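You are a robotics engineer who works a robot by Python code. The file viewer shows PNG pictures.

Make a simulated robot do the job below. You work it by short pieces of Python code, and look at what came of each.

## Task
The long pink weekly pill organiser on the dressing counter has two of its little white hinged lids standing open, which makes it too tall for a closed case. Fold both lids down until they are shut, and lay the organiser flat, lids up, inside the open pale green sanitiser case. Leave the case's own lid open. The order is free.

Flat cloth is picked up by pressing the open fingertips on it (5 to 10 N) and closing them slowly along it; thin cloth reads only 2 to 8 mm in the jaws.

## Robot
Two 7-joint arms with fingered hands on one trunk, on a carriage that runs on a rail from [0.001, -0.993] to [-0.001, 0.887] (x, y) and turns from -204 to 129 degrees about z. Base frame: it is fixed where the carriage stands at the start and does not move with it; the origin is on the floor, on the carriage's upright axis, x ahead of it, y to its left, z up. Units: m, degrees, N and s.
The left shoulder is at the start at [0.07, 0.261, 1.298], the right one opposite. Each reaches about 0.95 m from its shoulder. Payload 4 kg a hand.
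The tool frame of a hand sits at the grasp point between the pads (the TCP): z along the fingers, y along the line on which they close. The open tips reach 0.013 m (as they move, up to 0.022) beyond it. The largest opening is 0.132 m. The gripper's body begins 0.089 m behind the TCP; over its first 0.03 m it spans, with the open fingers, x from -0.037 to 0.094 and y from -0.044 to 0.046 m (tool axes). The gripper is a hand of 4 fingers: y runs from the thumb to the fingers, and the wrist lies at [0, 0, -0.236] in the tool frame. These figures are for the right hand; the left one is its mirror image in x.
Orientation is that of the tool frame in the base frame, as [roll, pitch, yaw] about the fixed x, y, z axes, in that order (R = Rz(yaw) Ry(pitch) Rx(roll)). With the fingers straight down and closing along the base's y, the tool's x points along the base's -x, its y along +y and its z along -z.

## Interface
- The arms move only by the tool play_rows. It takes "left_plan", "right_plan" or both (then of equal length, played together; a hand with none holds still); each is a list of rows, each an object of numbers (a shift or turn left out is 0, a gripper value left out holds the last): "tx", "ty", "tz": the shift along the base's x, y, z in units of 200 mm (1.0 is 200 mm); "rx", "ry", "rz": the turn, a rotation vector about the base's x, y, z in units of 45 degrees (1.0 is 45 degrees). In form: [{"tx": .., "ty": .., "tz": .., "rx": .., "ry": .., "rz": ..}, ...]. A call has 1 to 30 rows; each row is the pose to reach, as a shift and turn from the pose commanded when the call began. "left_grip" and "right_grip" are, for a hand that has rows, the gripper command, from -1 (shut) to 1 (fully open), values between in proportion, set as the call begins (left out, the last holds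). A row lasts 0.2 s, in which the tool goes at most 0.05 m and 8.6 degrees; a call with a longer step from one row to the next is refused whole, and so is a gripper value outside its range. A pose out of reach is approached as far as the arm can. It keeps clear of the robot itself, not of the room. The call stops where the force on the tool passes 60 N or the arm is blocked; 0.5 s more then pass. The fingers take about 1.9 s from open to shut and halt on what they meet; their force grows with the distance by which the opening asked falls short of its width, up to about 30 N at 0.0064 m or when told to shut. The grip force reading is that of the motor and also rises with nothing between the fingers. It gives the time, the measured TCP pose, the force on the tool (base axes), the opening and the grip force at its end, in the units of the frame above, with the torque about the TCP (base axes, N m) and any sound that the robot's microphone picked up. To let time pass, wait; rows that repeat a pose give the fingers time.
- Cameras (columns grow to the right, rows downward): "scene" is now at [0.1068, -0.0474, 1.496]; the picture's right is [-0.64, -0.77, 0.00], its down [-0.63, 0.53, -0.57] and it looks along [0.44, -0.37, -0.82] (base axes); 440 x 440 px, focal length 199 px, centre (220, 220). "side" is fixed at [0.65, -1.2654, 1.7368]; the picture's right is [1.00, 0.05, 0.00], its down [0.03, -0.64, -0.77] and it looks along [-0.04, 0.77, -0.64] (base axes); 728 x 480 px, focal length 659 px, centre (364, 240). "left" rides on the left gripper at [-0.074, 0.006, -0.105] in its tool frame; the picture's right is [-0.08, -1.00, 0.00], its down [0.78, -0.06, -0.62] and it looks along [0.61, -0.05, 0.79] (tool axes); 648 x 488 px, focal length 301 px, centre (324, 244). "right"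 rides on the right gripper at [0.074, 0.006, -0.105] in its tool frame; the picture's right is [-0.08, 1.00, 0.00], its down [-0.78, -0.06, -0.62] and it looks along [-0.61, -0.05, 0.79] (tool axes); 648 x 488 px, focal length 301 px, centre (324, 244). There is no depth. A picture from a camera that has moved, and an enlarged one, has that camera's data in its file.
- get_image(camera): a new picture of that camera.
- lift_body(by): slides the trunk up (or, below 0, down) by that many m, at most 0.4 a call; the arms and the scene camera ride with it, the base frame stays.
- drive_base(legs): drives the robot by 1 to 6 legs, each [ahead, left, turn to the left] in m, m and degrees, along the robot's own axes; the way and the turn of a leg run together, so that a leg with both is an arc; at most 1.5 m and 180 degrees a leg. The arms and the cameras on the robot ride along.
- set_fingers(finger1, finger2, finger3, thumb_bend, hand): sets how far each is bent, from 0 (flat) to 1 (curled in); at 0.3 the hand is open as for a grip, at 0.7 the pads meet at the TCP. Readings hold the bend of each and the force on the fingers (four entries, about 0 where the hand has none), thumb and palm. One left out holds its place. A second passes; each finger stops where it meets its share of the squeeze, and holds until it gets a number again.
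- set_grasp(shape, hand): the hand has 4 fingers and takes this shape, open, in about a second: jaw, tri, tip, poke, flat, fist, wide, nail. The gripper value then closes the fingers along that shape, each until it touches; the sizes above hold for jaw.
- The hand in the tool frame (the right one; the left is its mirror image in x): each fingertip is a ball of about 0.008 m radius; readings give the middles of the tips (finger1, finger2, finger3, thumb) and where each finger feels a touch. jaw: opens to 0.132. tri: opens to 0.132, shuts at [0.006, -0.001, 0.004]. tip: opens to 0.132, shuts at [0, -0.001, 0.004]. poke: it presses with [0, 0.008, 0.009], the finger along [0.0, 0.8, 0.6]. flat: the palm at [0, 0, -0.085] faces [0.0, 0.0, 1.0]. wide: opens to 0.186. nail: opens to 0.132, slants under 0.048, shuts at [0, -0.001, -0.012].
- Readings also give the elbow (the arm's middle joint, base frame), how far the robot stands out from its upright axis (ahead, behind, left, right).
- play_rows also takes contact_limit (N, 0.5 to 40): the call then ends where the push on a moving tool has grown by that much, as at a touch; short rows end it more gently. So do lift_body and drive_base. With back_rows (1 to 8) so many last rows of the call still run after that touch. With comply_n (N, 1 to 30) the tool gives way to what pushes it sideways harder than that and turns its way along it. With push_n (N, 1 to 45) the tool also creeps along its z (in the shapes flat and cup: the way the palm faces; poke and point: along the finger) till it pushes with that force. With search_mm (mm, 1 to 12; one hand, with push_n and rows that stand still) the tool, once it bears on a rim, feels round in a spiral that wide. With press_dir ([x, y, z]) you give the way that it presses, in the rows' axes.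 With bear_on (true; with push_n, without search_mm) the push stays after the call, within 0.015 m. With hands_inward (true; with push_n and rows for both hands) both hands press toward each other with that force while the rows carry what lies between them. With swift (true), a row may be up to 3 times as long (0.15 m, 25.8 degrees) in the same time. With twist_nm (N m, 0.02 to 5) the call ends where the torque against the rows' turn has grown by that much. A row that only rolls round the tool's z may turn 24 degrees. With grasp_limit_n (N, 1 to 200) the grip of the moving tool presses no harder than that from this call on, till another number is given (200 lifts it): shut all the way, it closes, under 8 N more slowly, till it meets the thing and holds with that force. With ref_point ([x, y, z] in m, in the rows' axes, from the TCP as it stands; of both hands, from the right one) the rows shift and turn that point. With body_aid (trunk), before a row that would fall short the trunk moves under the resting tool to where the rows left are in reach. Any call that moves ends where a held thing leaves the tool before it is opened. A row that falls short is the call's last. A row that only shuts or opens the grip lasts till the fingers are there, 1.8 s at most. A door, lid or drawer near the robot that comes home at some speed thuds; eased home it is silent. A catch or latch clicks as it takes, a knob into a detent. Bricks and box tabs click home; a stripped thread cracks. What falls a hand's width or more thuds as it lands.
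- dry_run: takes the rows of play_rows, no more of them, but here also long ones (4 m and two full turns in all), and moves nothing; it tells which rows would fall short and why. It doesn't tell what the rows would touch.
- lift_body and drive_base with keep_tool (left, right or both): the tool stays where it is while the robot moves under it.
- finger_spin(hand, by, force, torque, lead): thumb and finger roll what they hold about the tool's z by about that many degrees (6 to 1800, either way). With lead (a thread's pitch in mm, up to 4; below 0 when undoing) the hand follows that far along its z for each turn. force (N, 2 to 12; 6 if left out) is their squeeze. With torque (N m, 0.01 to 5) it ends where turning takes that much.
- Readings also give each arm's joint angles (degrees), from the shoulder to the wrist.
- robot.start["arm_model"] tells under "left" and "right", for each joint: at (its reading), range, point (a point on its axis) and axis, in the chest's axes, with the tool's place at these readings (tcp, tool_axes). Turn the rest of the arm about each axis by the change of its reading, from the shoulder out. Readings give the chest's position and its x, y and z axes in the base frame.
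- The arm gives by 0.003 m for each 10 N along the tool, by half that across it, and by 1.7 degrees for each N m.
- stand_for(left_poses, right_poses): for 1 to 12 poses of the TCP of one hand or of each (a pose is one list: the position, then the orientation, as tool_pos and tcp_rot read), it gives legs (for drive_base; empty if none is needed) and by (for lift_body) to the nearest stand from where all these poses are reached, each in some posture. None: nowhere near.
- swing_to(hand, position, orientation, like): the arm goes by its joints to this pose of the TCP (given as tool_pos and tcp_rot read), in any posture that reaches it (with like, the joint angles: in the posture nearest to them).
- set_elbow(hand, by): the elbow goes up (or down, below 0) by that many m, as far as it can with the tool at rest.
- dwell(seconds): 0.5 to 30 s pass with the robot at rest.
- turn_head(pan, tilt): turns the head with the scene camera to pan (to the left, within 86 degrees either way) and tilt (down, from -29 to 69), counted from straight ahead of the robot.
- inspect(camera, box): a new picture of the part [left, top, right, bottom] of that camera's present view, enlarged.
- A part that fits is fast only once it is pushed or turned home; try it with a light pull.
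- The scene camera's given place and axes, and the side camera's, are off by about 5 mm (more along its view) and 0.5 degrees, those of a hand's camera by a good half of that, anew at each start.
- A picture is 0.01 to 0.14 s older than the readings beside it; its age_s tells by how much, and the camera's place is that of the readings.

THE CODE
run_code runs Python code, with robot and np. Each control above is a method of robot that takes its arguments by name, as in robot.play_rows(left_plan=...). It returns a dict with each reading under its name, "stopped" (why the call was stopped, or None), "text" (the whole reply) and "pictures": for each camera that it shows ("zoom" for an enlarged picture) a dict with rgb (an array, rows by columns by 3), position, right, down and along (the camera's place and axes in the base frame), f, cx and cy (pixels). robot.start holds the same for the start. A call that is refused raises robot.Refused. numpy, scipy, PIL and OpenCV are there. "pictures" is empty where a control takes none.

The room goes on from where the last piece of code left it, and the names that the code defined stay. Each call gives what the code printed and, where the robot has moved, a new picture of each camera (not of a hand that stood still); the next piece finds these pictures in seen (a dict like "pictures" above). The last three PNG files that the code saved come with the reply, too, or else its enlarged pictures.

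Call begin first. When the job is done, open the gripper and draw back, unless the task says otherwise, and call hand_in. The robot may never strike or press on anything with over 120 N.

Request:
begin()

```text
The code runs in /workdir/runs/start0.
t: 0.0
left_tool_pos: [0.4822, -0.0351, 1.1968]
left_tcp_rot: [179.9, -0.1, 179.9]
left_force: [0.0, -0.2, 0.3]
left_torque: [0.01, 0.02, 0.02]
left_width: 0.1318
left_grip_force: 0.1
left_shape: jaw
left_bend: [0.3, 0.3, 0.3, 0.3]
left_finger forces: [0.1, 0.0, 0.0, 0.0, 0.0, 0.0]
left_fingertips: [[-0.0224, 0.0738, 0.005], [-0.0003, 0.0743, 0.005], [0.0237, 0.0738, 0.0051], [-0.0002, -0.0757, 0.0043]]
left_joint angles: [97.9, 8.3, -78.7, 82.9, -83.6, 103.2, -13.8]
left_elbow: [0.438, 0.2866, 1.3541]
right_tool_pos: [0.3975, -0.5391, 1.1922]
right_tcp_rot: [180.0, 0.1, -180.0]
right_force: [-0.2, -0.3, 0.5]
right_torque: [0.01, -0.01, 0.01]
right_width: 0.132
right_grip_force: 0.1
right_shape: jaw
right_bend: [0.3, 0.3, 0.3, 0.3]
right_finger forces: [0.0, 0.0, 0.0, 0.0, 0.1, 0.1]
right_fingertips: [[0.0227, 0.0743, 0.0055], [-0.0005, 0.0742, 0.0048], [-0.0234, 0.0742, 0.0053], [-0.0001, -0.0754, 0.0045]]
right_joint angles: [11.3, 113.9, -13.1, 101.2, -67.1, 84.9, 95.1]
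right_elbow: [0.0731, -0.6038, 1.4454]
trunk travel left (down, up): [-0.775, 0.165]
robot x, y, heading: [0.0017, -0.0001, 0.2]
stands out: [0.591, 0.218, 1.097, 1.203]
chest position: [-0.0009, -0.0004, 1.2981]
chest axes: [[1.0, 0.0, 0.0], [0.0, 1.0, 0.0], [0.0, 0.0, 1.0]]
head pan, tilt: [-39.8, 55.1]
at 0 s; pictures: scene, right, left, side
```

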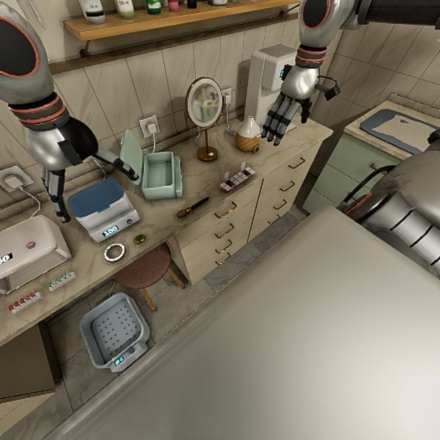

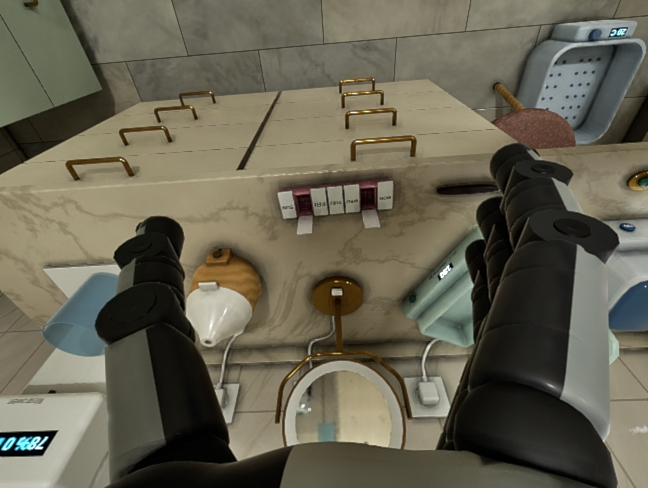

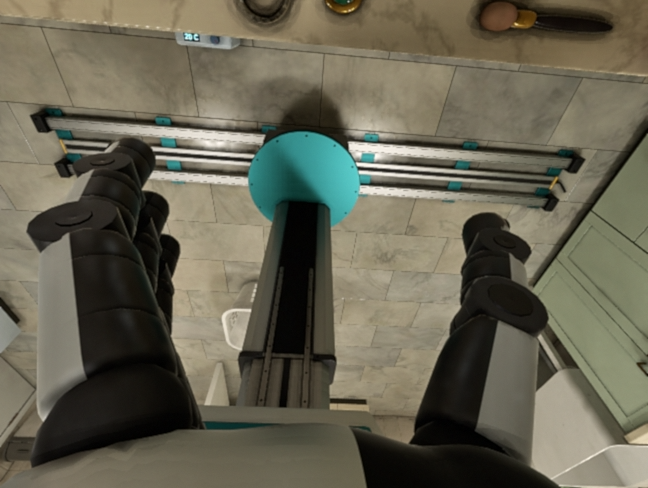

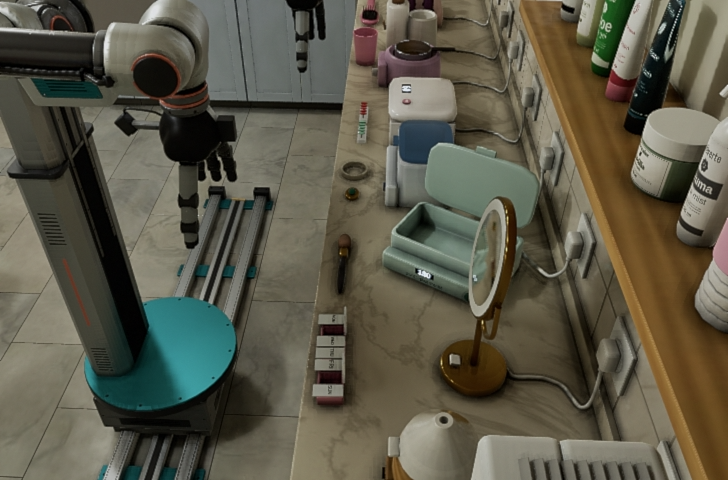

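```python
import numpy as np
from PIL import Image
S=robot.start
for k,v in S['pictures'].items():
    print(k,{a:(np.round(b,4).tolist() if a!='rgb' else b.shape) for a,b in v.items()})
print([k for k in S.keys()])
print(S['arm_model'])
z1=robot.inspect(camera='right',box=[265,160,415,260])
z2=robot.inspect(camera='side',box=[280,290,400,420])
z3=robot.inspect(camera='side',box=[370,130,560,320])
for z in (z1,z2,z3):
    v=z['pictures']['zoom']; print({a:(np.round(b,4).tolist() if a!='rgb' else b.shape) for a,b in v.items()})
```

```text
scene {'position': [0.1068, -0.0474, 1.496], 'right': [-0.6408, -0.7677, 0.0], 'down': [-0.6299, 0.5257, -0.5716], 'along': [0.4389, -0.3663, -0.8205], 'f': 198.8, 'cx': 220.0, 'cy': 220.0, 'age_s': 0.036, 'rgb': (440, 440, 3)}
right {'position': [0.3232, -0.5336, 1.2955], 'right': [0.0759, 0.9971, 0.001], 'down': [0.7851, -0.0603, 0.6165], 'along': [0.6147, -0.046, -0.7874], 'f': 300.7, 'cx': 324.0, 'cy': 244.0, 'age_s': 0.052, 'rgb': (488, 648, 3)}
left {'position': [0.5573, -0.0283, 1.3036], 'right': [0.0775, -0.997, -0.0002], 'down': [-0.7849, -0.0611, 0.6165], 'along': [-0.6147, -0.0477, -0.7873], 'f': 300.7, 'cx': 324.0, 'cy': 244.0, 'age_s': 0.033, 'rgb': (488, 648, 3)}
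side {'position': [0.65, -1.2654, 1.7368], 'right': [0.9989, 0.0468, 0.0], 'down': [0.0298, -0.6357, -0.7714], 'along': [-0.0361, 0.7705, -0.6364], 'f': 659.4, 'cx': 364.0, 'cy': 240.0, 'age_s': 0.049, 'rgb': (480, 728, 3)}
['stopped', 'text', 't', 'left_tool_pos', 'left_tcp_rot', 'left_force', 'left_torque', 'left_width', 'left_grip_force', 'left_shape', 'left_bend', 'left_finger forces', 'left_fingertips', 'left_joint angles', 'left_elbow', 'right_tool_pos', 'right_tcp_rot', 'right_force', 'right_torque', 'right_width', 'right_grip_force', 'right_shape', 'right_bend', 'right_finger forces', 'right_fingertips', 'right_joint angles', 'right_elbow', 'trunk travel left (down, up)', 'robot x, y, heading', 'stands out', 'chest position', 'chest axes', 'head pan, tilt', 'pictures', 'arm_model']
{'left': {'at': [97.88, 8.27, -78.68, 82.92, -83.61, 103.23, -13.82], 'range': [[-66.0, 170.0], [-23.0, 147.0], [-147.0, 147.0], [2.0, 144.0], [-164.0, 164.0], [-115.0, 115.0], [-172.0, 172.0]], 'point': [[0.07, 0.1879, 0.0], [0.07, 0.261, 0.0], [0.1796, 0.2771, 0.0152], [0.4388, 0.2842, 0.0573], [0.4934, 0.1925, 0.0849], [0.4829, -0.0354, 0.1363], [0.4829, -0.0354, 0.0813]], 'axis': [[0.0, -1.0, 0.0], [-0.1371, 0.0, 0.9906], [-0.9803, -0.1438, -0.1357], [0.1624, -0.1943, -0.9674], [-0.2328, 0.9452, -0.2289], [0.971, 0.2391, 0.0], [0.0, 0.0, 1.0]], 'slides': [False, False, False, False, False, False, False], 'tcp': [0.4829, -0.0354, -0.1001], 'tool_axes': [[-1.0, -0.0003, 0.0], [-0.0003, 1.0, 0.0], [0.0, 0.0, -1.0]]}, 'right': {'at': [11.3, 113.89, -13.09, 101.22, -67.12, 84.87, 95.05], 'range': [[-66.0, 170.0], [-23.0, 147.0], [-147.0, 147.0], [2.0, 144.0], [-164.0, 164.0], [-115.0, 115.0], [-172.0, 172.0]], 'point': [[0.07, -0.188, 0.0], [0.07, -0.2611, 0.0], [0.0611, -0.3633, 0.0444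], [0.0716, -0.6046, 0.1476], [0.1801, -0.624, 0.1503], [0.3973, -0.5397, 0.1303], [0.3974, -0.5397, 0.0753]], 'axis': [[0.0, -1.0, 0.0], [-0.9806, 0.0, -0.196], [-0.0794, -0.9143, 0.3972], [0.0475, 0.3945, 0.9177], [0.9921, 0.0879, -0.0892], [-0.0883, 0.9961, 0.0001], [0.0003, 0.0001, -1.0]], 'slides': [False, False, False, False, False, False, False], 'tcp': [0.3974, -0.5397, -0.1061], 'tool_axes': [[-1.0, -0.0002, -0.0003], [-0.0002, 1.0, 0.0001], [0.0003, 0.0001, -1.0]]}}
{'position': [0.3232, -0.5336, 1.2955], 'right': [0.0759, 0.9971, 0.001], 'down': [0.7851, -0.0603, 0.6165], 'along': [0.6147, -0.046, -0.7874], 'f': 1298.8, 'cx': 254.9, 'cy': 390.9, 'age_s': 0.052, 'rgb': (488, 648, 3)}
{'position': [0.65, -1.2654, 1.7368], 'right': [0.9989, 0.0468, 0.0], 'down': [0.0298, -0.6357, -0.7714], 'along': [-0.0361, 0.7705, -0.6364], 'f': 2434.7, 'cx': 452.6, 'cy': -184.6, 'age_s': 0.049, 'rgb': (480, 728, 3)}
{'position': [0.65, -1.2654, 1.7368], 'right': [0.9989, 0.0468, 0.0], 'down': [0.0298, -0.6357, -0.7714], 'along': [-0.0361, 0.7705, -0.6364], 'f': 1665.8, 'cx': 108.8, 'cy': 277.9, 'age_s': 0.049, 'rgb': (480, 728, 3)}
at 0 s; pictures: 002_zoom.png, 003_zoom.png, 004_zoom.png
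```

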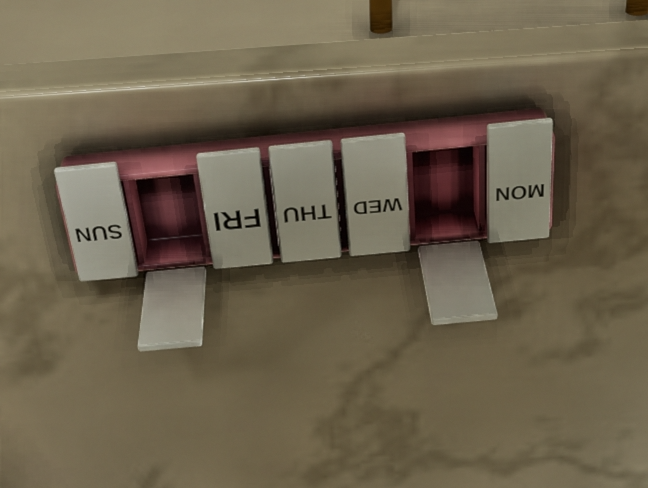

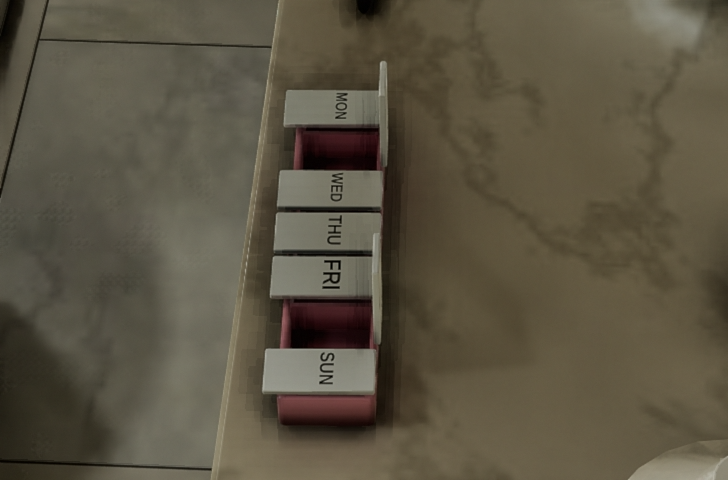

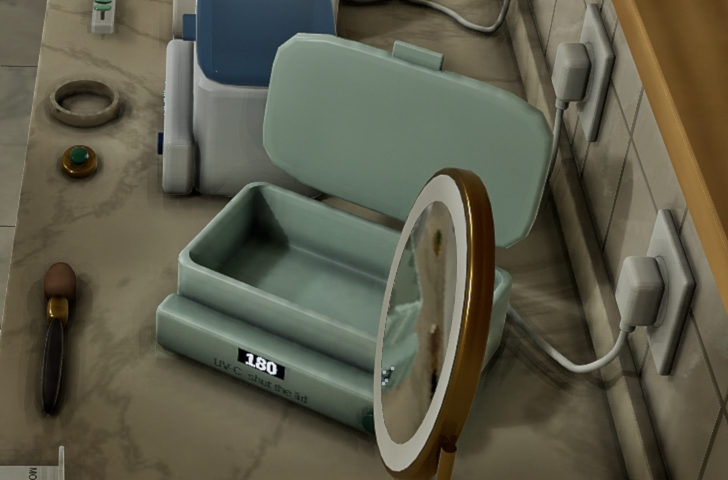

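```python
def ray(p,u,v):
    d=np.array(p['along'])+np.array(p['right'])*(u-p['cx'])/p['f']+np.array(p['down'])*(v-p['cy'])/p['f']
    return np.array(p['position'],float),d/np.linalg.norm(d)
def tri(*obs):
    A=np.zeros((3,3));b=np.zeros(3)
    rs=[ray(*o) for o in obs]
    for o,d in rs:
        M=np.eye(3)-np.outer(d,d);A+=M;b+=M@o
    x=np.linalg.solve(A,b)
    return x,[float(np.linalg.norm(np.cross(x-o,d))) for o,d in rs]
def onz(p,u,v,z):
    o,d=ray(p,u,v);return o+d*(z-o[2])/d[2]
def proj(p,X):
    d=np.array(X)-np.array(p['position']);w=d@np.array(p['along'])
    return np.array([p['cx']+p['f']*(d@np.array(p['right']))/w,p['cy']+p['f']*(d@np.array(p['down']))/w])
np.set_printoptions(precision=4,suppress=True)
a=z1['pictures']['zoom'];b=z2['pictures']['zoom'];c=z3['pictures']['zoom']
for n,p,q in [('SUN f-',(55,168),(262,392)),('SUN f+',(117,163),(266,349)),('SUN b-',(79,281),(375,393)),('SUN b+',(137,276),(376,349)),('MON f+',(552,118),(287,90)),('MON f-',(487,124),(283,125)),('MON b+',(551,238),(378,91)),('TUE tip+',(497,318),(384,62)),('SAT tip+',(201,346),(377,234))]:
    print(n,*tri((a,*p),(b,*q)))
z4=robot.inspect(camera='scene',box=[110,120,200,210])
z5=robot.inspect(camera='right',box=[390,200,540,360])
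```

```text
SUN f- [ 0.5389 -0.6216  0.8822] [0.0010330943890792753, 0.0010330943890793944]
SUN f+ [ 0.5382 -0.5992  0.8828] [0.0010357981001872362, 0.001035798100187144]
SUN b- [ 0.587  -0.6204  0.8827] [0.0006793683591577666, 0.0006793683591578909]
SUN b+ [ 0.5858 -0.598   0.8838] [0.0005962911814841668, 0.0005962911814841422]
MON f+ [ 0.5317 -0.4467  0.8857] [0.00028573579808680396, 0.00028573579808699565]
MON f- [ 0.5322 -0.4691  0.8853] [0.0005809717332097086, 0.0005809717332097768]
MON b+ [ 0.5769 -0.4458  0.8882] [0.002038495845394149, 0.0020384958453942463]
TUE tip+ [ 0.5814 -0.4706  0.9318] [0.0006403481541843878, 0.0006403481541843709]
SAT tip+ [ 0.5857 -0.5727  0.9306] [0.0011270203768585052, 0.0011270203768585377]
at 0 s; pictures: 005_zoom.png, 006_zoom.png
```

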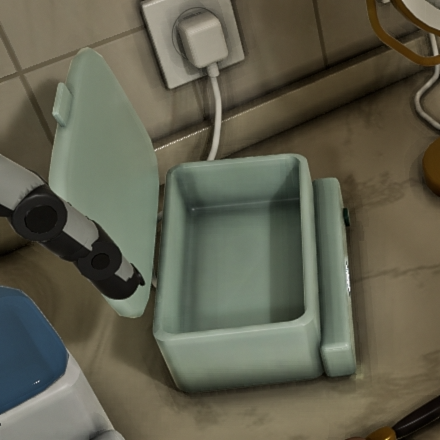

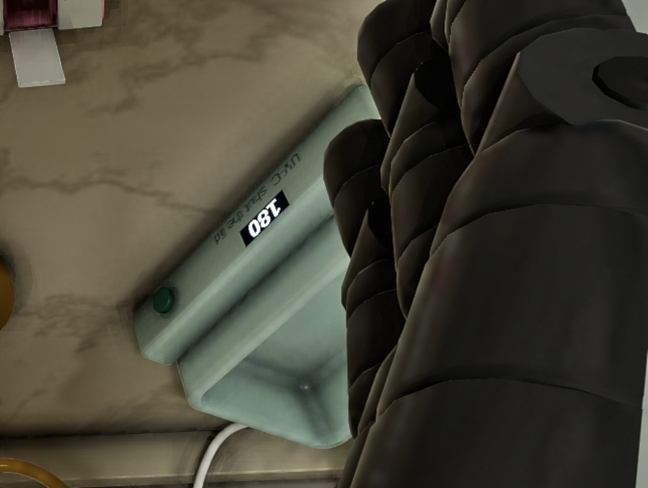

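```python
d=z4['pictures']['zoom'];e=z5['pictures']['zoom']
for n,p,q in [('rim lid/robot',(158,336),(254,183)),('rim front/robot',(318,322),(180,257)),('rim lid/wall',(172,167),(510,272)),('lid top robot side',(50,190),(285,38)),('lid top wall',(85,48),(545,108))]:
    print(n,*tri((d,*p),(c,*q)))
print('btn',tri((e,163,300),(c,370,420),(d,347,216)))
for z in (0.92,0.93,0.94):
  print(z,[onz(d,*p,z) for p in [(158,336),(318,322),(305,155),(172,167)]], onz(e,190,405,z))
P=S['pictures']
print('mirror switch',tri((P['side'],454,358),(P['right'],337,292)))
print('mirror top',tri((P['side'],503,198),(P['scene'],204,78)))
print('body corner', onz(b,278,424,0.858), onz(b,376,424,0.858), onz(b,278,396,0.88))
print('edge',onz(b,212,478,0.858),onz(b,278,2,0.858),onz(a,0,97,0.858),onz(a,646,47,0.858))
print('edge',onz(b,212,478,0.85),onz(b,278,2,0.85),onz(a,0,97,0.85),onz(a,646,47,0.85))
print('shelf', tri((P['side'],520,0),(P['scene'],80,38)))
```

```text
rim lid/robot [ 0.7169 -0.1626  0.9308] [0.00016083751677053513, 0.00016083751677077251]
rim front/robot [ 0.6543 -0.2676  0.9311] [0.005076515738368426, 0.005076515738368363]
rim lid/wall [ 0.9074 -0.2722  0.9309] [0.003103553439347721, 0.003103553439347583]
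lid top robot side [ 0.7375 -0.1445  1.0634] [0.005889219890767664, 0.005889219890767488]
lid top wall [ 0.9168 -0.2405  1.0571] [0.005147160811412664, 0.00514716081141263]
btn (array([ 0.7995, -0.3871,  0.8818]), [0.0023429596147543866, 0.0019675741181208665, 0.0019045096880824024])
0.92 [array([ 0.7284, -0.1649,  0.92  ]), array([ 0.6586, -0.273 ,  0.92  ]), array([ 0.8532, -0.3824,  0.92  ]), array([ 0.9178, -0.2769,  0.92  ])] [ 0.8638 -0.3734  0.92  ]
0.93 [array([ 0.7176, -0.1628,  0.93  ]), array([ 0.649 , -0.2691,  0.93  ]), array([ 0.8403, -0.3766,  0.93  ]), array([ 0.9037, -0.2729,  0.93  ])] [ 0.8494 -0.3777  0.93  ]
0.94 [array([ 0.7068, -0.1608,  0.94  ]), array([ 0.6394, -0.2652,  0.94  ]), array([ 0.8273, -0.3708,  0.94  ]), array([ 0.8897, -0.2689,  0.94  ])] [ 0.835 -0.382  0.94 ]
mirror switch (array([ 0.7648, -0.5401,  0.8879]), [0.0015022408065654288, 0.0015022408065654498])
mirror top (array([ 0.7972, -0.5373,  1.2045]), [0.011524799696896095, 0.011524799696896198])
body corner [ 0.5437 -0.6208  0.858 ] [ 0.5863 -0.6188  0.858 ] [ 0.5449 -0.6225  0.88  ]
edge [ 0.5184 -0.6498  0.858 ] [ 0.5168 -0.3577  0.858 ] [ 0.5224 -0.6412  0.858 ] [ 0.521  -0.4092  0.858 ]
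edge [ 0.5172 -0.6442  0.85  ] [ 0.5155 -0.3494  0.85  ] [ 0.5261 -0.6432  0.85  ] [ 0.5246 -0.4069  0.85  ]
shelf (array([ 0.8476, -0.1997,  1.3541]), [0.008347993645143503, 0.008347993645143676])
at 0 s; pictures: none, as the robot has not moved
```

```python
r=robot.set_grasp(shape='poke',hand='right')
print(r['text'])
zz=robot.inspect(camera='side',box=[100,60,300,260])
zz2=robot.inspect(camera='scene',box=[250,50,350,150])
```

```text
t: 1.6
left_tool_pos: [0.4822, -0.0351, 1.1968]
left_tcp_rot: [179.9, -0.1, 179.9]
left_force: [0.5, 0.0, 0.4]
left_torque: [-0.02, -0.02, 0.0]
left_width: 0.1318
left_grip_force: 0.0
left_shape: jaw
left_bend: [0.3, 0.3, 0.3, 0.3]
left_finger forces: [0.1, 0.1, 0.1, 0.0, 0.0, 0.0]
left_fingertips: [[-0.0224, 0.0738, 0.005], [-0.0003, 0.0743, 0.005], [0.0237, 0.0738, 0.0051], [-0.0002, -0.0757, 0.0043]]
left_joint angles: [97.9, 8.3, -78.7, 82.9, -83.6, 103.2, -13.8]
left_elbow: [0.438, 0.2866, 1.3541]
right_tool_pos: [0.3975, -0.5391, 1.1922]
right_tcp_rot: [180.0, 0.1, -180.0]
right_force: [-0.1, -0.9, -0.1]
right_torque: [0.01, -0.02, -0.02]
right_width: 0.0
right_grip_force: 0.0
right_shape: poke
right_bend: [0.81, 0.79, 0.81, 0.34]
right_finger forces: [0.1, 0.0, 0.0, 0.0, 0.0, 0.0]
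right_fingertips: [[0.0232, 0.0093, -0.0316], [-0.0001, 0.0102, -0.0287], [-0.0233, 0.0089, -0.0318], [0.0006, 0.004, 0.0045]]
right_joint angles: [11.3, 113.9, -13.1, 101.2, -67.1, 84.9, 95.0]
right_elbow: [0.0731, -0.6038, 1.4454]
trunk travel left (down, up): [-0.775, 0.165]
robot x, y, heading: [0.0017, -0.0001, 0.2]
stands out: [0.591, 0.219, 1.097, 1.203]
chest position: [-0.0009, -0.0004, 1.2981]
chest axes: [[1.0, 0.0, 0.0], [0.0, 1.0, 0.0], [0.0, 0.0, 1.0]]
head pan, tilt: [-39.8, 55.1]
at 2 s; pictures: scene, right, side, 008_zoom.png, 009_zoom.png
```

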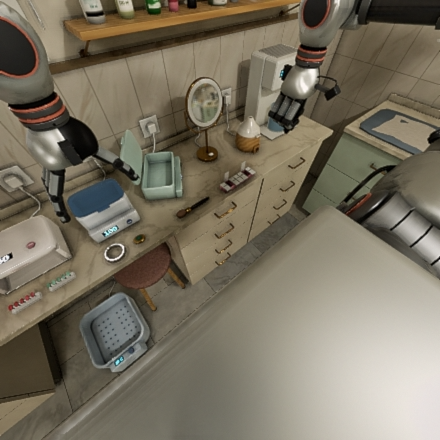

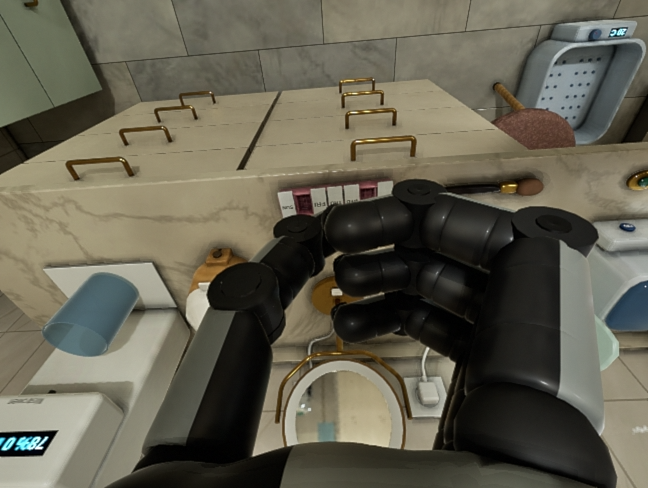

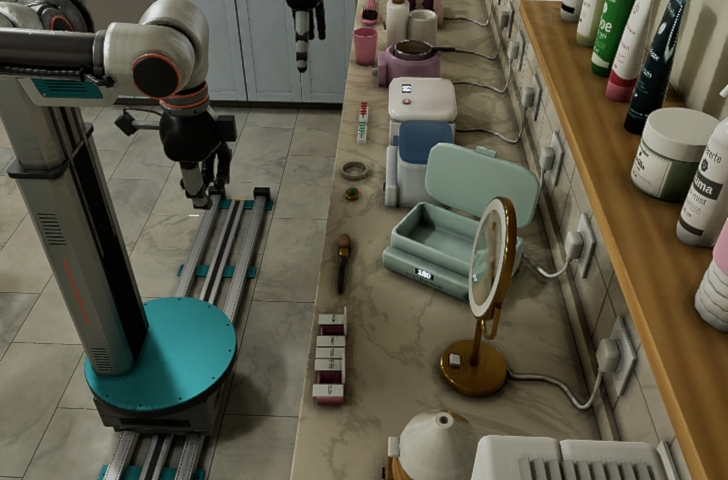

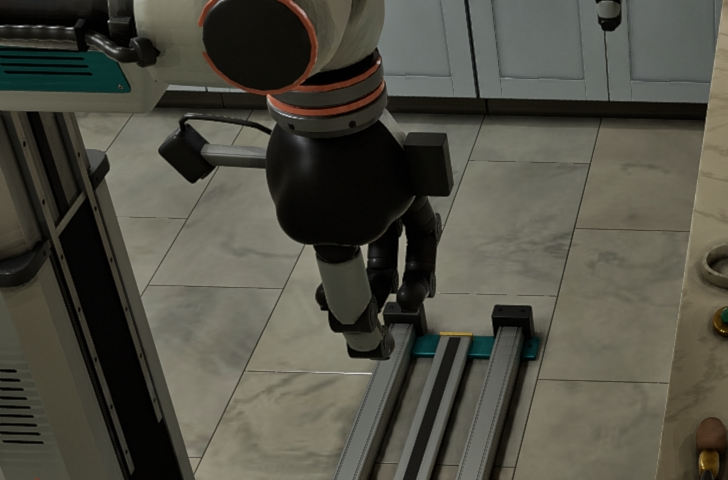

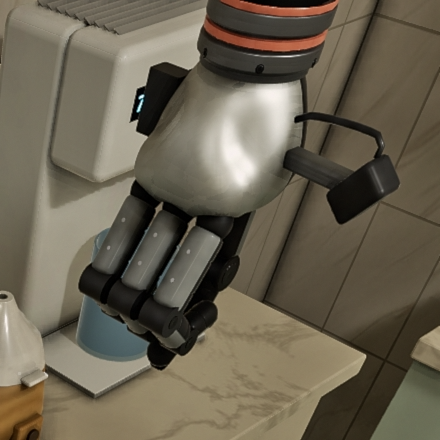

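```python
from scipy.spatial.transform import Rotation as Rot
last={'r':r}
def st():
    return last['r']
def pose(h,r=None):
    r=r or st()
    return np.array(r[h+'_tool_pos'],float),Rot.from_euler('xyz',r[h+'_tcp_rot'],degrees=True)
def mkrow(dp,rv):
    return dict(tx=float(dp[0]/0.2),ty=float(dp[1]/0.2),tz=float(dp[2]/0.2),rx=float(rv[0]/45),ry=float(rv[1]/45),rz=float(rv[2]/45))
def rows_to(h,pos=None,R=None,step=0.03,astep=6,hold=0):
    p0,R0=pose(h)
    dp=np.zeros(3) if pos is None else np.array(pos)-p0
    rv=np.zeros(3) if R is None else np.degrees((R*R0.inv()).as_rotvec())
    n=int(max(1,np.ceil(np.linalg.norm(dp)/step),np.ceil(np.linalg.norm(rv)/astep)))
    n=min(n,30-hold)
    return [mkrow(dp*(i+1)/n,rv*(i+1)/n) for i in range(n)]+[mkrow(dp,rv)]*hold
def show(r,h='right'):
    print('t',r['t'],'stopped',r['stopped'],'pos',r[h+'_tool_pos'],'rot',r[h+'_tcp_rot'],'F',r[h+'_force'],'w',r[h+'_width'],'gf',r[h+'_grip_force'],'ff',r[h+'_finger forces'])
    extra=[l for l in r['text'].split('\n') if not l.startswith(('left_','right_','t:','trunk','robot x','stands','chest','head'))]
    extra+=[l for l in r['text'].split('\n') if 'touch' in l]
    if extra: print('   ',extra)
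def play(h,rows,**kw):
    r=robot.play_rows(**{h+'_plan':rows},**kw);last['r']=r;show(r,h);return r
def goto(h,pos=None,R=None,step=0.03,astep=6,hold=0,**kw):
    return play(h,rows_to(h,pos,R,step,astep,hold),**kw)
def Rdown(yaw=0):
    return Rot.from_euler('z',yaw,degrees=True)*Rot.from_euler('xyz',[180,0,180],degrees=True)
last['r']=robot.set_grasp(shape='jaw',hand='right')
r=goto('right',[0.50,-0.535,1.06],Rdown(0))
print(r['right_joint angles'],r['right_elbow'])
A1=r['pictures']['right']
r=goto('right',[0.56,-0.535,0.99],Rdown(0))
print(r['right_joint angles'],r['right_elbow'])
A2=r['pictures']['right']
Image.fromarray(A1['rgb']).resize((1296,976),Image.LANCZOS).save('A1.png')
Image.fromarray(A2['rgb']).resize((1296,976),Image.LANCZOS).save('A2.png')
```

```text
t 4.3 stopped None pos [0.5005, -0.5383, 1.0576] rot [180.0, 0.1, -180.0] F [0.2, -0.7, 0.2] w 0.1319 gf 0.1 ff [0.1, 0.0, 0.1, 0.0, 0.0, 0.0]
    ["right joints allow a turn about the tool's z of: [110.0, -270.0]"]
[-35.3, 118.2, 9.2, 87.7, -63.3, 64.0, 92.5] [0.1985, -0.5904, 1.4282]
Traceback (most recent call last):
  File "code5", line 32, in <module>
    A1=r['pictures']['right']
       ~~~~~~~~~~~~~^^^^^^^^^
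KeyError: 'right'
at 4 s; pictures: scene, right, side
```

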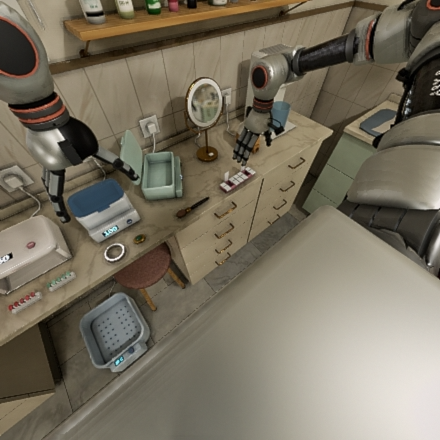

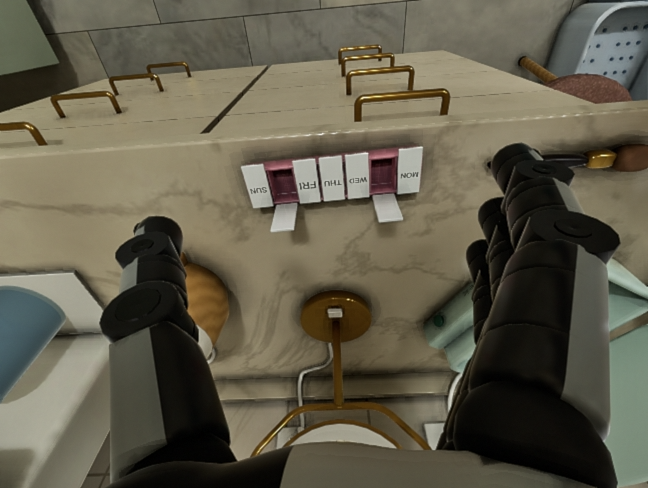

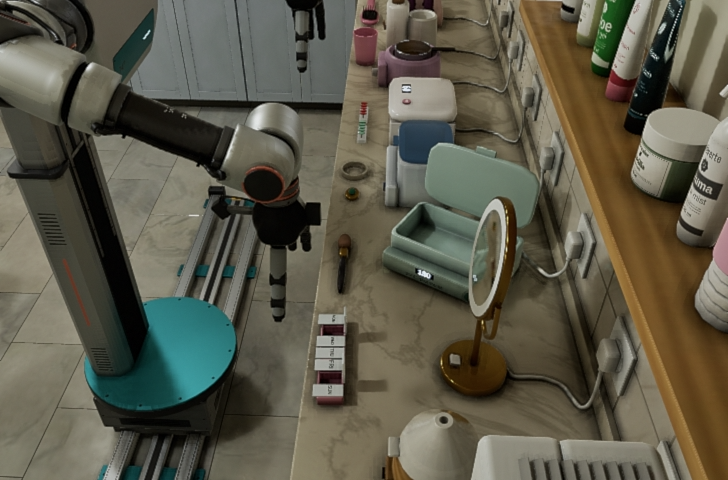

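```python
def img(cam):
    return robot.get_image(camera=cam)['pictures'][cam]
def zoom(cam,box):
    return robot.inspect(camera=cam,box=[int(x) for x in box])['pictures']['zoom']
A1=zoom('right',[225,110,435,268])
r=goto('right',[0.60,-0.535,1.0],Rdown(0))
print(r['right_joint angles'],r['right_elbow'])
r=robot.dwell(seconds=0.5);last['r']=r;show(r)
A2f=img('right')
cc=proj(A2f,[0.565,-0.535,0.895]);print(cc)
A2=zoom('right',[cc[0]-165,max(0,cc[1]-120),cc[0]+165,max(0,cc[1]-120)+248])
```

```text
t 5.7 stopped None pos [0.5978, -0.5312, 1.0014] rot [180.0, 0.1, -180.0] F [-0.2, 0.4, -0.4] w 0.1319 gf 0.1 ff [0.1, 0.0, 0.1, 0.1, 0.0, 0.0]
    ["right joints allow a turn about the tool's z of: [100.0, -260.0]"]
[-61.4, 130.3, 20.0, 66.7, -48.9, 58.7, 83.4] [0.3028, -0.539, 1.3904]
t 6.2 stopped None pos [0.5982, -0.5311, 1.0012] rot [180.0, 0.1, -180.0] F [0.3, -0.6, -0.5] w 0.1319 gf 0.0 ff [0.0, 0.0, 0.0, 0.0, 0.1, 0.1]
[311.151  93.019]
at 6 s; pictures: scene, right, side, 014_zoom.png, 018_zoom.png
```

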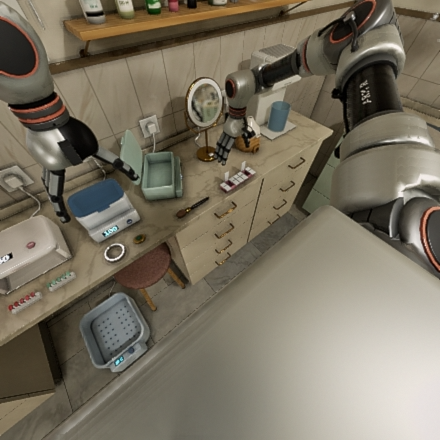

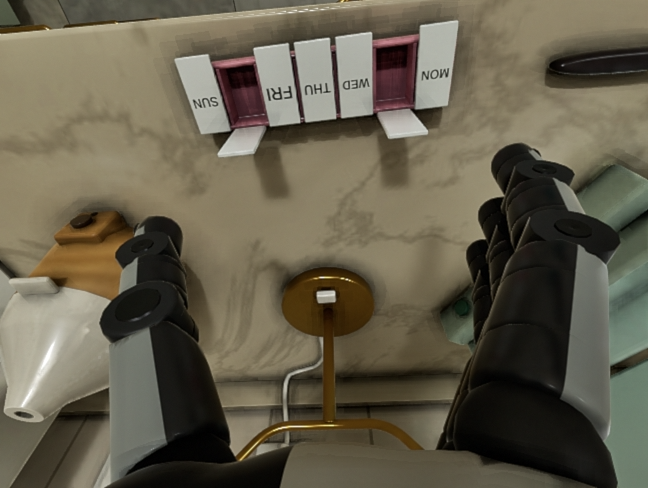

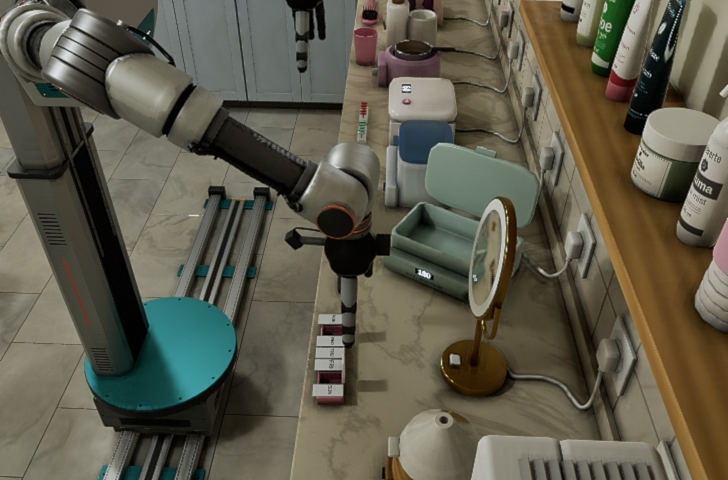

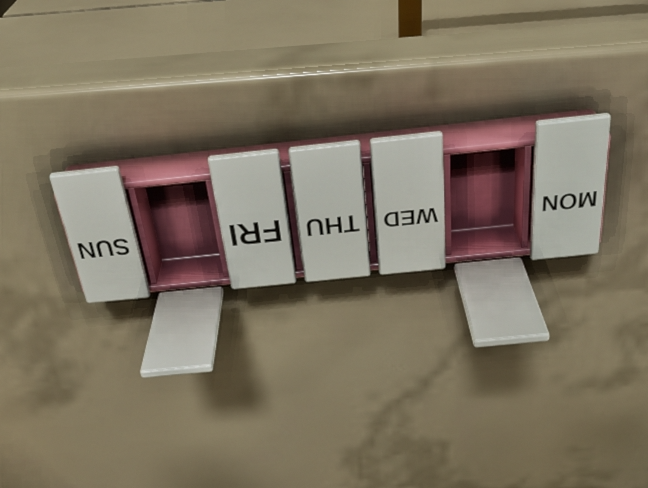

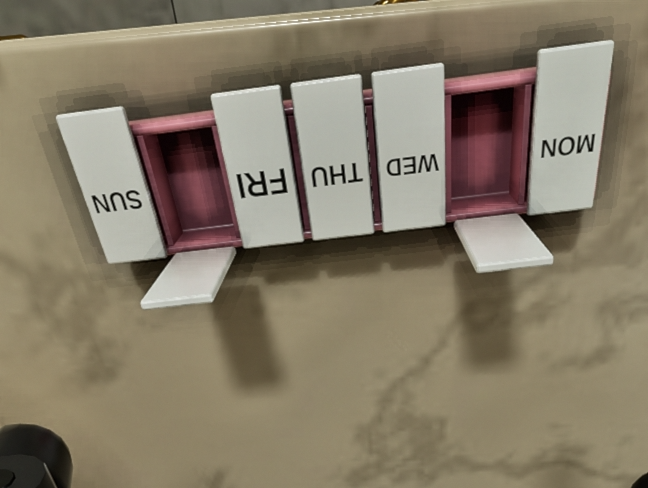

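```python
pts={
'SUN f-':[(a,55,168),(A1,50,174),(A2,56,116),(b,262,392)],
'SUN f+':[(a,117,163),(A1,118,167),(A2,123,108),(b,266,349)],
'SUN b-':[(a,79,281),(A1,86,302),(A2,108,263),(b,375,393)],
'SUN b+':[(a,137,276),(A1,149,297),(A2,165,257),(b,376,349)],
'FRI f-':[(a,197,154),(A1,208,156),(A2,211,94)],
'FRI b-':[(a,212,268),(A1,231,288),(A2,244,248)],
'WED f+':[(a,405,134),(A1,442,132),(A2,443,64)],
'WED b+':[(a,410,251),(A1,445,269),(A2,445,226)],
'MON f+':[(a,552,118),(A1,610,114),(A2,613,42),(b,287,90)],
'MON f-':[(a,487,124),(A1,537,121),(A2,539,51),(b,283,125)],
'MON b+':[(a,551,238),(A1,598,253),(A2,594,208)],
'MON b-':[(a,490,242),(A1,532,259),(A2,528,214)],
'TUE tip+':[(a,497,318),(A1,549,339),(A2,553,262),(b,384,62)],
'TUE tip-':[(a,432,323),(A1,474,346),(A2,476,271)],
'SAT tip+':[(a,201,346),(A1,212,371),(A2,212,301),(b,377,234)],
'SAT tip-':[(a,138,349),(A1,141,376),(A2,141,307)],
'TUE h-':[(a,419,246),(A1,455,264),(A2,454,222)],
'TUE h+':[(a,480,242),(A1,521,259),(A2,519,215)],
'SAT h-':[(a,146,272),(A1,158,293),(A2,175,254)],
'SAT h+':[(a,206,268),(A1,223,288),(A2,236,249)],
}
T={}
for n,o in pts.items():
    x,e_=tri(*o[:3]);x2,e2=tri(*o);T[n]=x
    print(n,x,np.round(e_,4),x2,np.round(e2,4))
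```

```text
SUN f- [ 0.5419 -0.6218  0.8788] [0.0002 0.0004 0.0003] [ 0.5402 -0.6211  0.8815] [0.0001 0.001  0.0015 0.0023]
SUN f+ [ 0.5413 -0.5992  0.879 ] [0.0001 0.0004 0.0004] [ 0.5395 -0.5987  0.8821] [0.0001 0.0007 0.0016 0.0023]
SUN b- [ 0.5898 -0.6205  0.8794] [0.0003 0.0005 0.0007] [ 0.5879 -0.6198  0.8821] [0.0004 0.0007 0.0013 0.0015]
SUN b+ [ 0.5889 -0.598   0.8803] [0.0004 0.0005 0.0004] [ 0.5868 -0.5974  0.8834] [0.0004 0.0008 0.0012 0.0016]
FRI f- [ 0.5397 -0.57    0.8793] [0.0004 0.0003 0.0005] [ 0.5397 -0.57    0.8793] [0.0004 0.0003 0.0005]
FRI b- [ 0.5886 -0.5689  0.8784] [0.0008 0.0005 0.001 ] [ 0.5886 -0.5689  0.8784] [0.0008 0.0005 0.001 ]
WED f+ [ 0.5372 -0.496   0.8804] [0.0006 0.0002 0.0005] [ 0.5372 -0.496   0.8804] [0.0006 0.0002 0.0005]
WED b+ [ 0.5851 -0.4944  0.8816] [0.0007 0.0003 0.0005] [ 0.5851 -0.4944  0.8816] [0.0007 0.0003 0.0005]
MON f+ [ 0.5354 -0.4445  0.8802] [0.001  0.0003 0.0007] [ 0.5333 -0.446   0.8851] [0.0009 0.0005 0.0021 0.0018]
MON f- [ 0.536  -0.4668  0.88  ] [0.0011 0.0004 0.0008] [ 0.5338 -0.468   0.8845] [0.0008 0.0007 0.0022 0.0022]
MON b+ [ 0.5824 -0.4429  0.8831] [0.0004 0.0004 0.0007] [ 0.5824 -0.4429  0.8831] [0.0004 0.0004 0.0007]
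MON b- [ 0.583  -0.4651  0.8824] [0.0005 0.0004 0.0003] [ 0.583  -0.4651  0.8824] [0.0005 0.0004 0.0003]
TUE tip+ [ 0.5838 -0.4692  0.93  ] [0.0008 0.0002 0.0005] [ 0.5822 -0.4701  0.932 ] [0.0003 0.0006 0.0013 0.0016]
TUE tip- [ 0.5854 -0.4913  0.9285] [0.0008 0.0004 0.0006] [ 0.5854 -0.4913  0.9285] [0.0008 0.0004 0.0006]
SAT tip+ [ 0.5896 -0.5719  0.927 ] [0.0005 0.0005 0.0007] [ 0.5869 -0.5717  0.9301] [0.0005 0.0009 0.0016 0.0024]
SAT tip- [ 0.59   -0.5945  0.9263] [0.0005 0.0007 0.0005] [ 0.59   -0.5945  0.9263] [0.0005 0.0007 0.0005]
TUE h- [ 0.5845 -0.4909  0.8795] [0.0007 0.0004 0.0005] [ 0.5845 -0.4909  0.8795] [0.0007 0.0004 0.0005]
TUE h+ [ 0.5832 -0.4685  0.8817] [0.0007 0.0003 0.0007] [ 0.5832 -0.4685  0.8817] [0.0007 0.0003 0.0007]
SAT h- [ 0.5887 -0.5947  0.8783] [0.0003 0.0006 0.0005] [ 0.5887 -0.5947  0.8783] [0.0003 0.0006 0.0005]
SAT h+ [ 0.5886 -0.5717  0.8781] [0.0004 0.0004 0.0006] [ 0.5886 -0.5717  0.8781] [0.0004 0.0004 0.0006]
at 6 s; pictures: none, as the robot has not moved
```

```python
r=goto('right',[0.56,-0.535,1.03],Rdown(-60),right_grip=-0.364,hold=3)
print(r['right_fingertips'],r['right_bend'],r['right_joint angles'],r['right_elbow'])
p=img('side');cc=proj(p,np.array(r['right_tool_pos'])+[0,0,0.06]);print(cc)
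G1=zoom('side',[cc[0]-90,cc[1]-70,cc[0]+90,cc[1]+70])
G2=img('right')
```

```text
t 9.1 stopped None pos [0.5602, -0.535, 1.0315] rot [179.9, -0.2, 119.9] F [-0.3, 0.3, 0.3] w 0.0414 gf 0.1 ff [0.0, 0.1, 0.1, 0.0, 0.0, 0.0]
    ["right joints allow a turn about the tool's z of: [50.0, -320.0]"]
[[0.0226, 0.0282, 0.0046], [0.0003, 0.0278, 0.0054], [-0.0232, 0.0288, 0.0052], [0.0, -0.0302, 0.004]] [0.57, 0.58, 0.57, 0.57] [-48.6, 129.9, 7.2, 76.4, -45.9, 55.9, 142.8] [0.2722, -0.5454, 1.4325]
[326.5171 260.7897]
at 9 s; pictures: scene, right, side, 022_zoom.png
```

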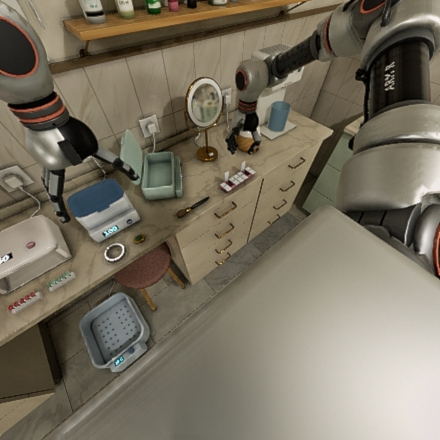

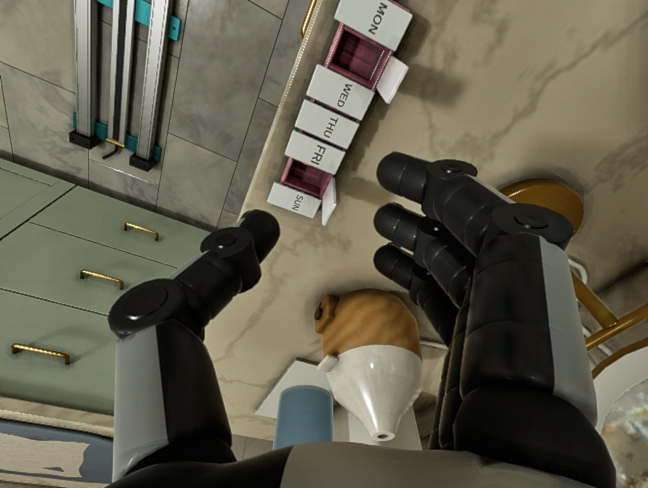

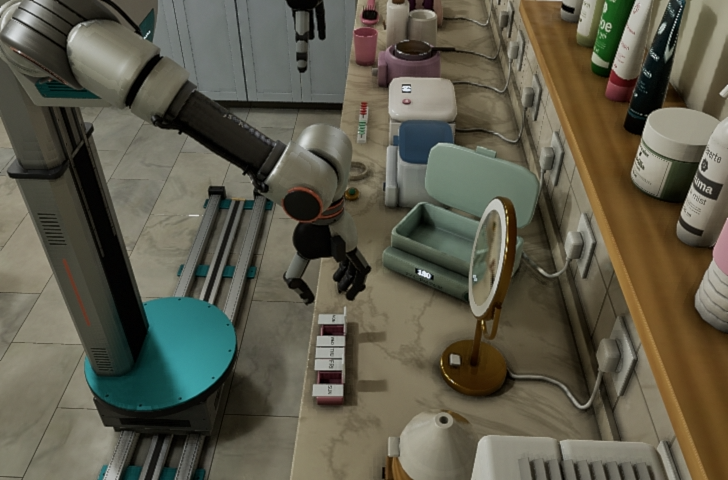

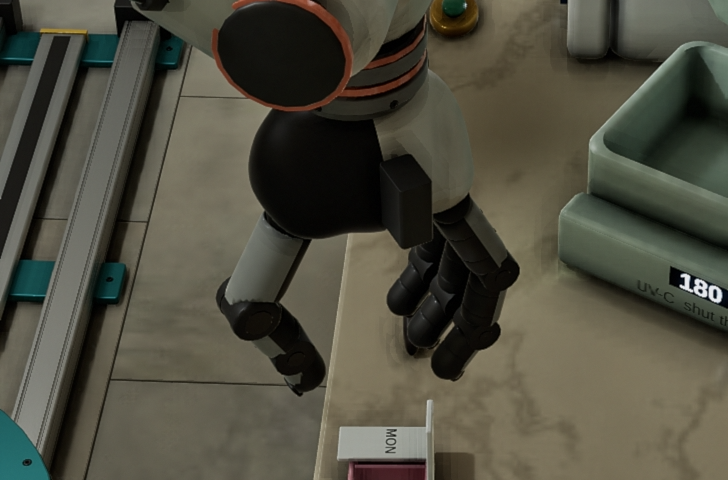

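```python
def intool(p,u,v,xp,r=None):
    P0,R0=pose('right',r)
    o,d=ray(p,u,v);o=R0.inv().apply(o-P0);d=R0.inv().apply(d)
    return o+d*(xp-o[0])/d[0]
for n,u,v,xp in [('th mid',147,303,0.012),('th dist',226,241,0.010),('th tip',259,229,0.0),('f mid',532,220,0.034),('f dist',452,168,0.033),('f tip',398,172,0.023),('th mid outer',109,322,0.012),('f mid outer',573,232,0.034),('th dist outer',201,246,0.01),('f dist outer',478,171,0.033)]:
    print(n,intool(G2,u,v,xp))
P0,R0=pose('right')
for t in r['right_fingertips']:
    print(proj(G2,P0+R0.apply(t)), proj(G1,P0+R0.apply(t)))
G3=zoom('right',[180,180,320,320])
G4=zoom('right',[360,130,500,270])
```

```text
th mid [ 0.012  -0.0496 -0.047 ]
th dist [ 0.01   -0.035  -0.0165]
th tip [ 0.     -0.0285  0.0047]
f mid [ 0.034   0.0496 -0.0486]
f dist [ 0.033   0.0426 -0.0173]
f tip [0.023  0.0309 0.0037]
th mid outer [ 0.012  -0.0573 -0.0532]
f mid outer [ 0.034   0.0552 -0.0538]
th dist outer [ 0.01   -0.0438 -0.0186]
f dist outer [ 0.033   0.0491 -0.0206]
[390.5699 172.4642] [405.9257 300.3875]
[386.3719 219.3747] [426.289 331.742]
[386.1255 260.1121] [451.2107 363.0937]
[254.9314 230.1363] [309.3259 371.2134]
at 9 s; pictures: 025_zoom.png, 026_zoom.png
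```

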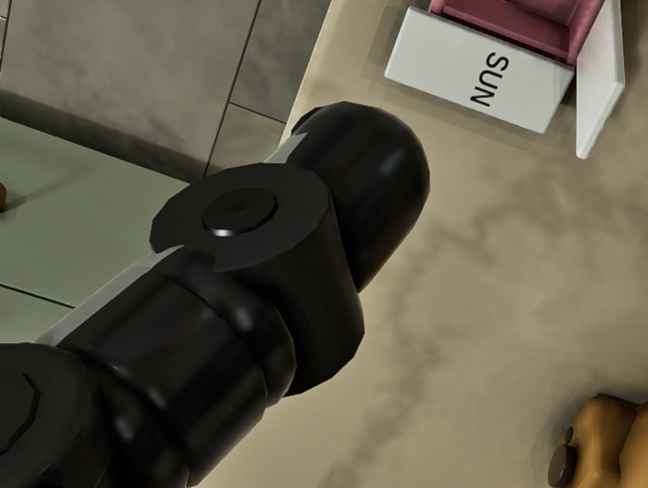

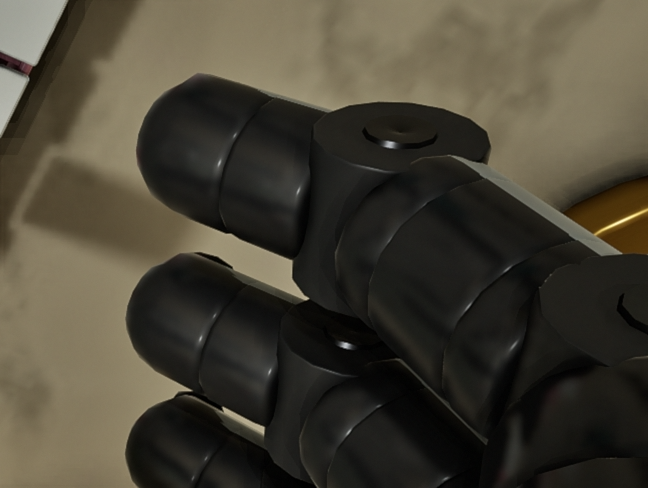

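```python
print(robot.stand_for(right_poses=[[0.78,-0.27,0.875,180,0,150],[0.565,-0.535,0.865,180,0,92],[0.78,-0.27,1.0,180,0,150]])['text'])
r=goto('right',[0.40,-0.47,1.15],Rdown(-30),right_grip=1)
print(r['right_joint angles'],r['right_elbow'])
r=robot.drive_base(legs=[[0,-0.2,0],[0,0,35]]);last['r']=r;print(r['text'])
```

```text
legs: [[0.0, 0.0, 60.0]]
by: -0.1
t 11.7 stopped None pos [0.4023, -0.47, 1.1471] rot [-180.0, -0.1, 149.9] F [-0.2, -0.2, 0.8] w 0.1316 gf 0.1 ff [0.1, 0.0, 0.0, 0.0, 0.0, 0.0]
    ["right joints allow a turn about the tool's z of: [60.0, -310.0]"]
[-1.6, 122.7, -10.9, 111.4, -62.0, 68.3, 133.3] [0.1056, -0.5784, 1.4927]
t: 15.1
left_tool_pos: [0.4197, 0.0436, 1.1969]
left_tcp_rot: [180.0, 0.0, -145.7]
left_force: [-0.8, -0.3, 0.2]
left_torque: [-0.02, 0.02, -0.01]
left_width: 0.1318
left_grip_force: 0.1
left_shape: jaw
left_bend: [0.3, 0.3, 0.3, 0.3]
left_finger forces: [0.1, 0.0, 0.0, 0.1, 0.0, 0.1]
left_fingertips: [[-0.0224, 0.0738, 0.005], [-0.0003, 0.0743, 0.005], [0.0237, 0.0738, 0.0051], [-0.0002, -0.0757, 0.0043]]
left_joint angles: [97.9, 8.3, -78.7, 82.9, -83.6, 103.3, -13.8]
left_elbow: [0.204, 0.2866, 1.3528]
right_tool_pos: [0.5968, -0.3606, 1.1486]
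right_tcp_rot: [-179.9, -0.2, -175.9]
right_force: [0.4, -0.7, -0.9]
right_torque: [0.02, 0.0, -0.01]
right_width: 0.1316
right_grip_force: 0.1
right_shape: jaw
right_bend: [0.3, 0.3, 0.3, 0.3]
right_finger forces: [0.0, 0.0, 0.0, 0.1, 0.0, 0.1]
right_fingertips: [[0.0233, 0.0741, 0.0048], [0.0001, 0.0734, 0.0047], [-0.0224, 0.0746, 0.005], [-0.0001, -0.0754, 0.003]]
right_joint angles: [-1.6, 122.7, -10.9, 111.4, -62.0, 68.3, 133.3]
right_elbow: [0.4137, -0.615, 1.4937]
trunk travel left (down, up): [-0.775, 0.165]
robot x, y, heading: [-0.0031, -0.1942, 34.2]
stands out: [0.83, 0.666, 1.139, 0.899]
chest position: [-0.0005, -0.199, 1.2976]
chest axes: [[0.8262, 0.5634, 0.0003], [-0.5634, 0.8262, 0.0007], [0.0001, -0.0008, 1.0]]
head pan, tilt: [-39.9, 55.1]
at 15 s; pictures: scene, right, left, side
```

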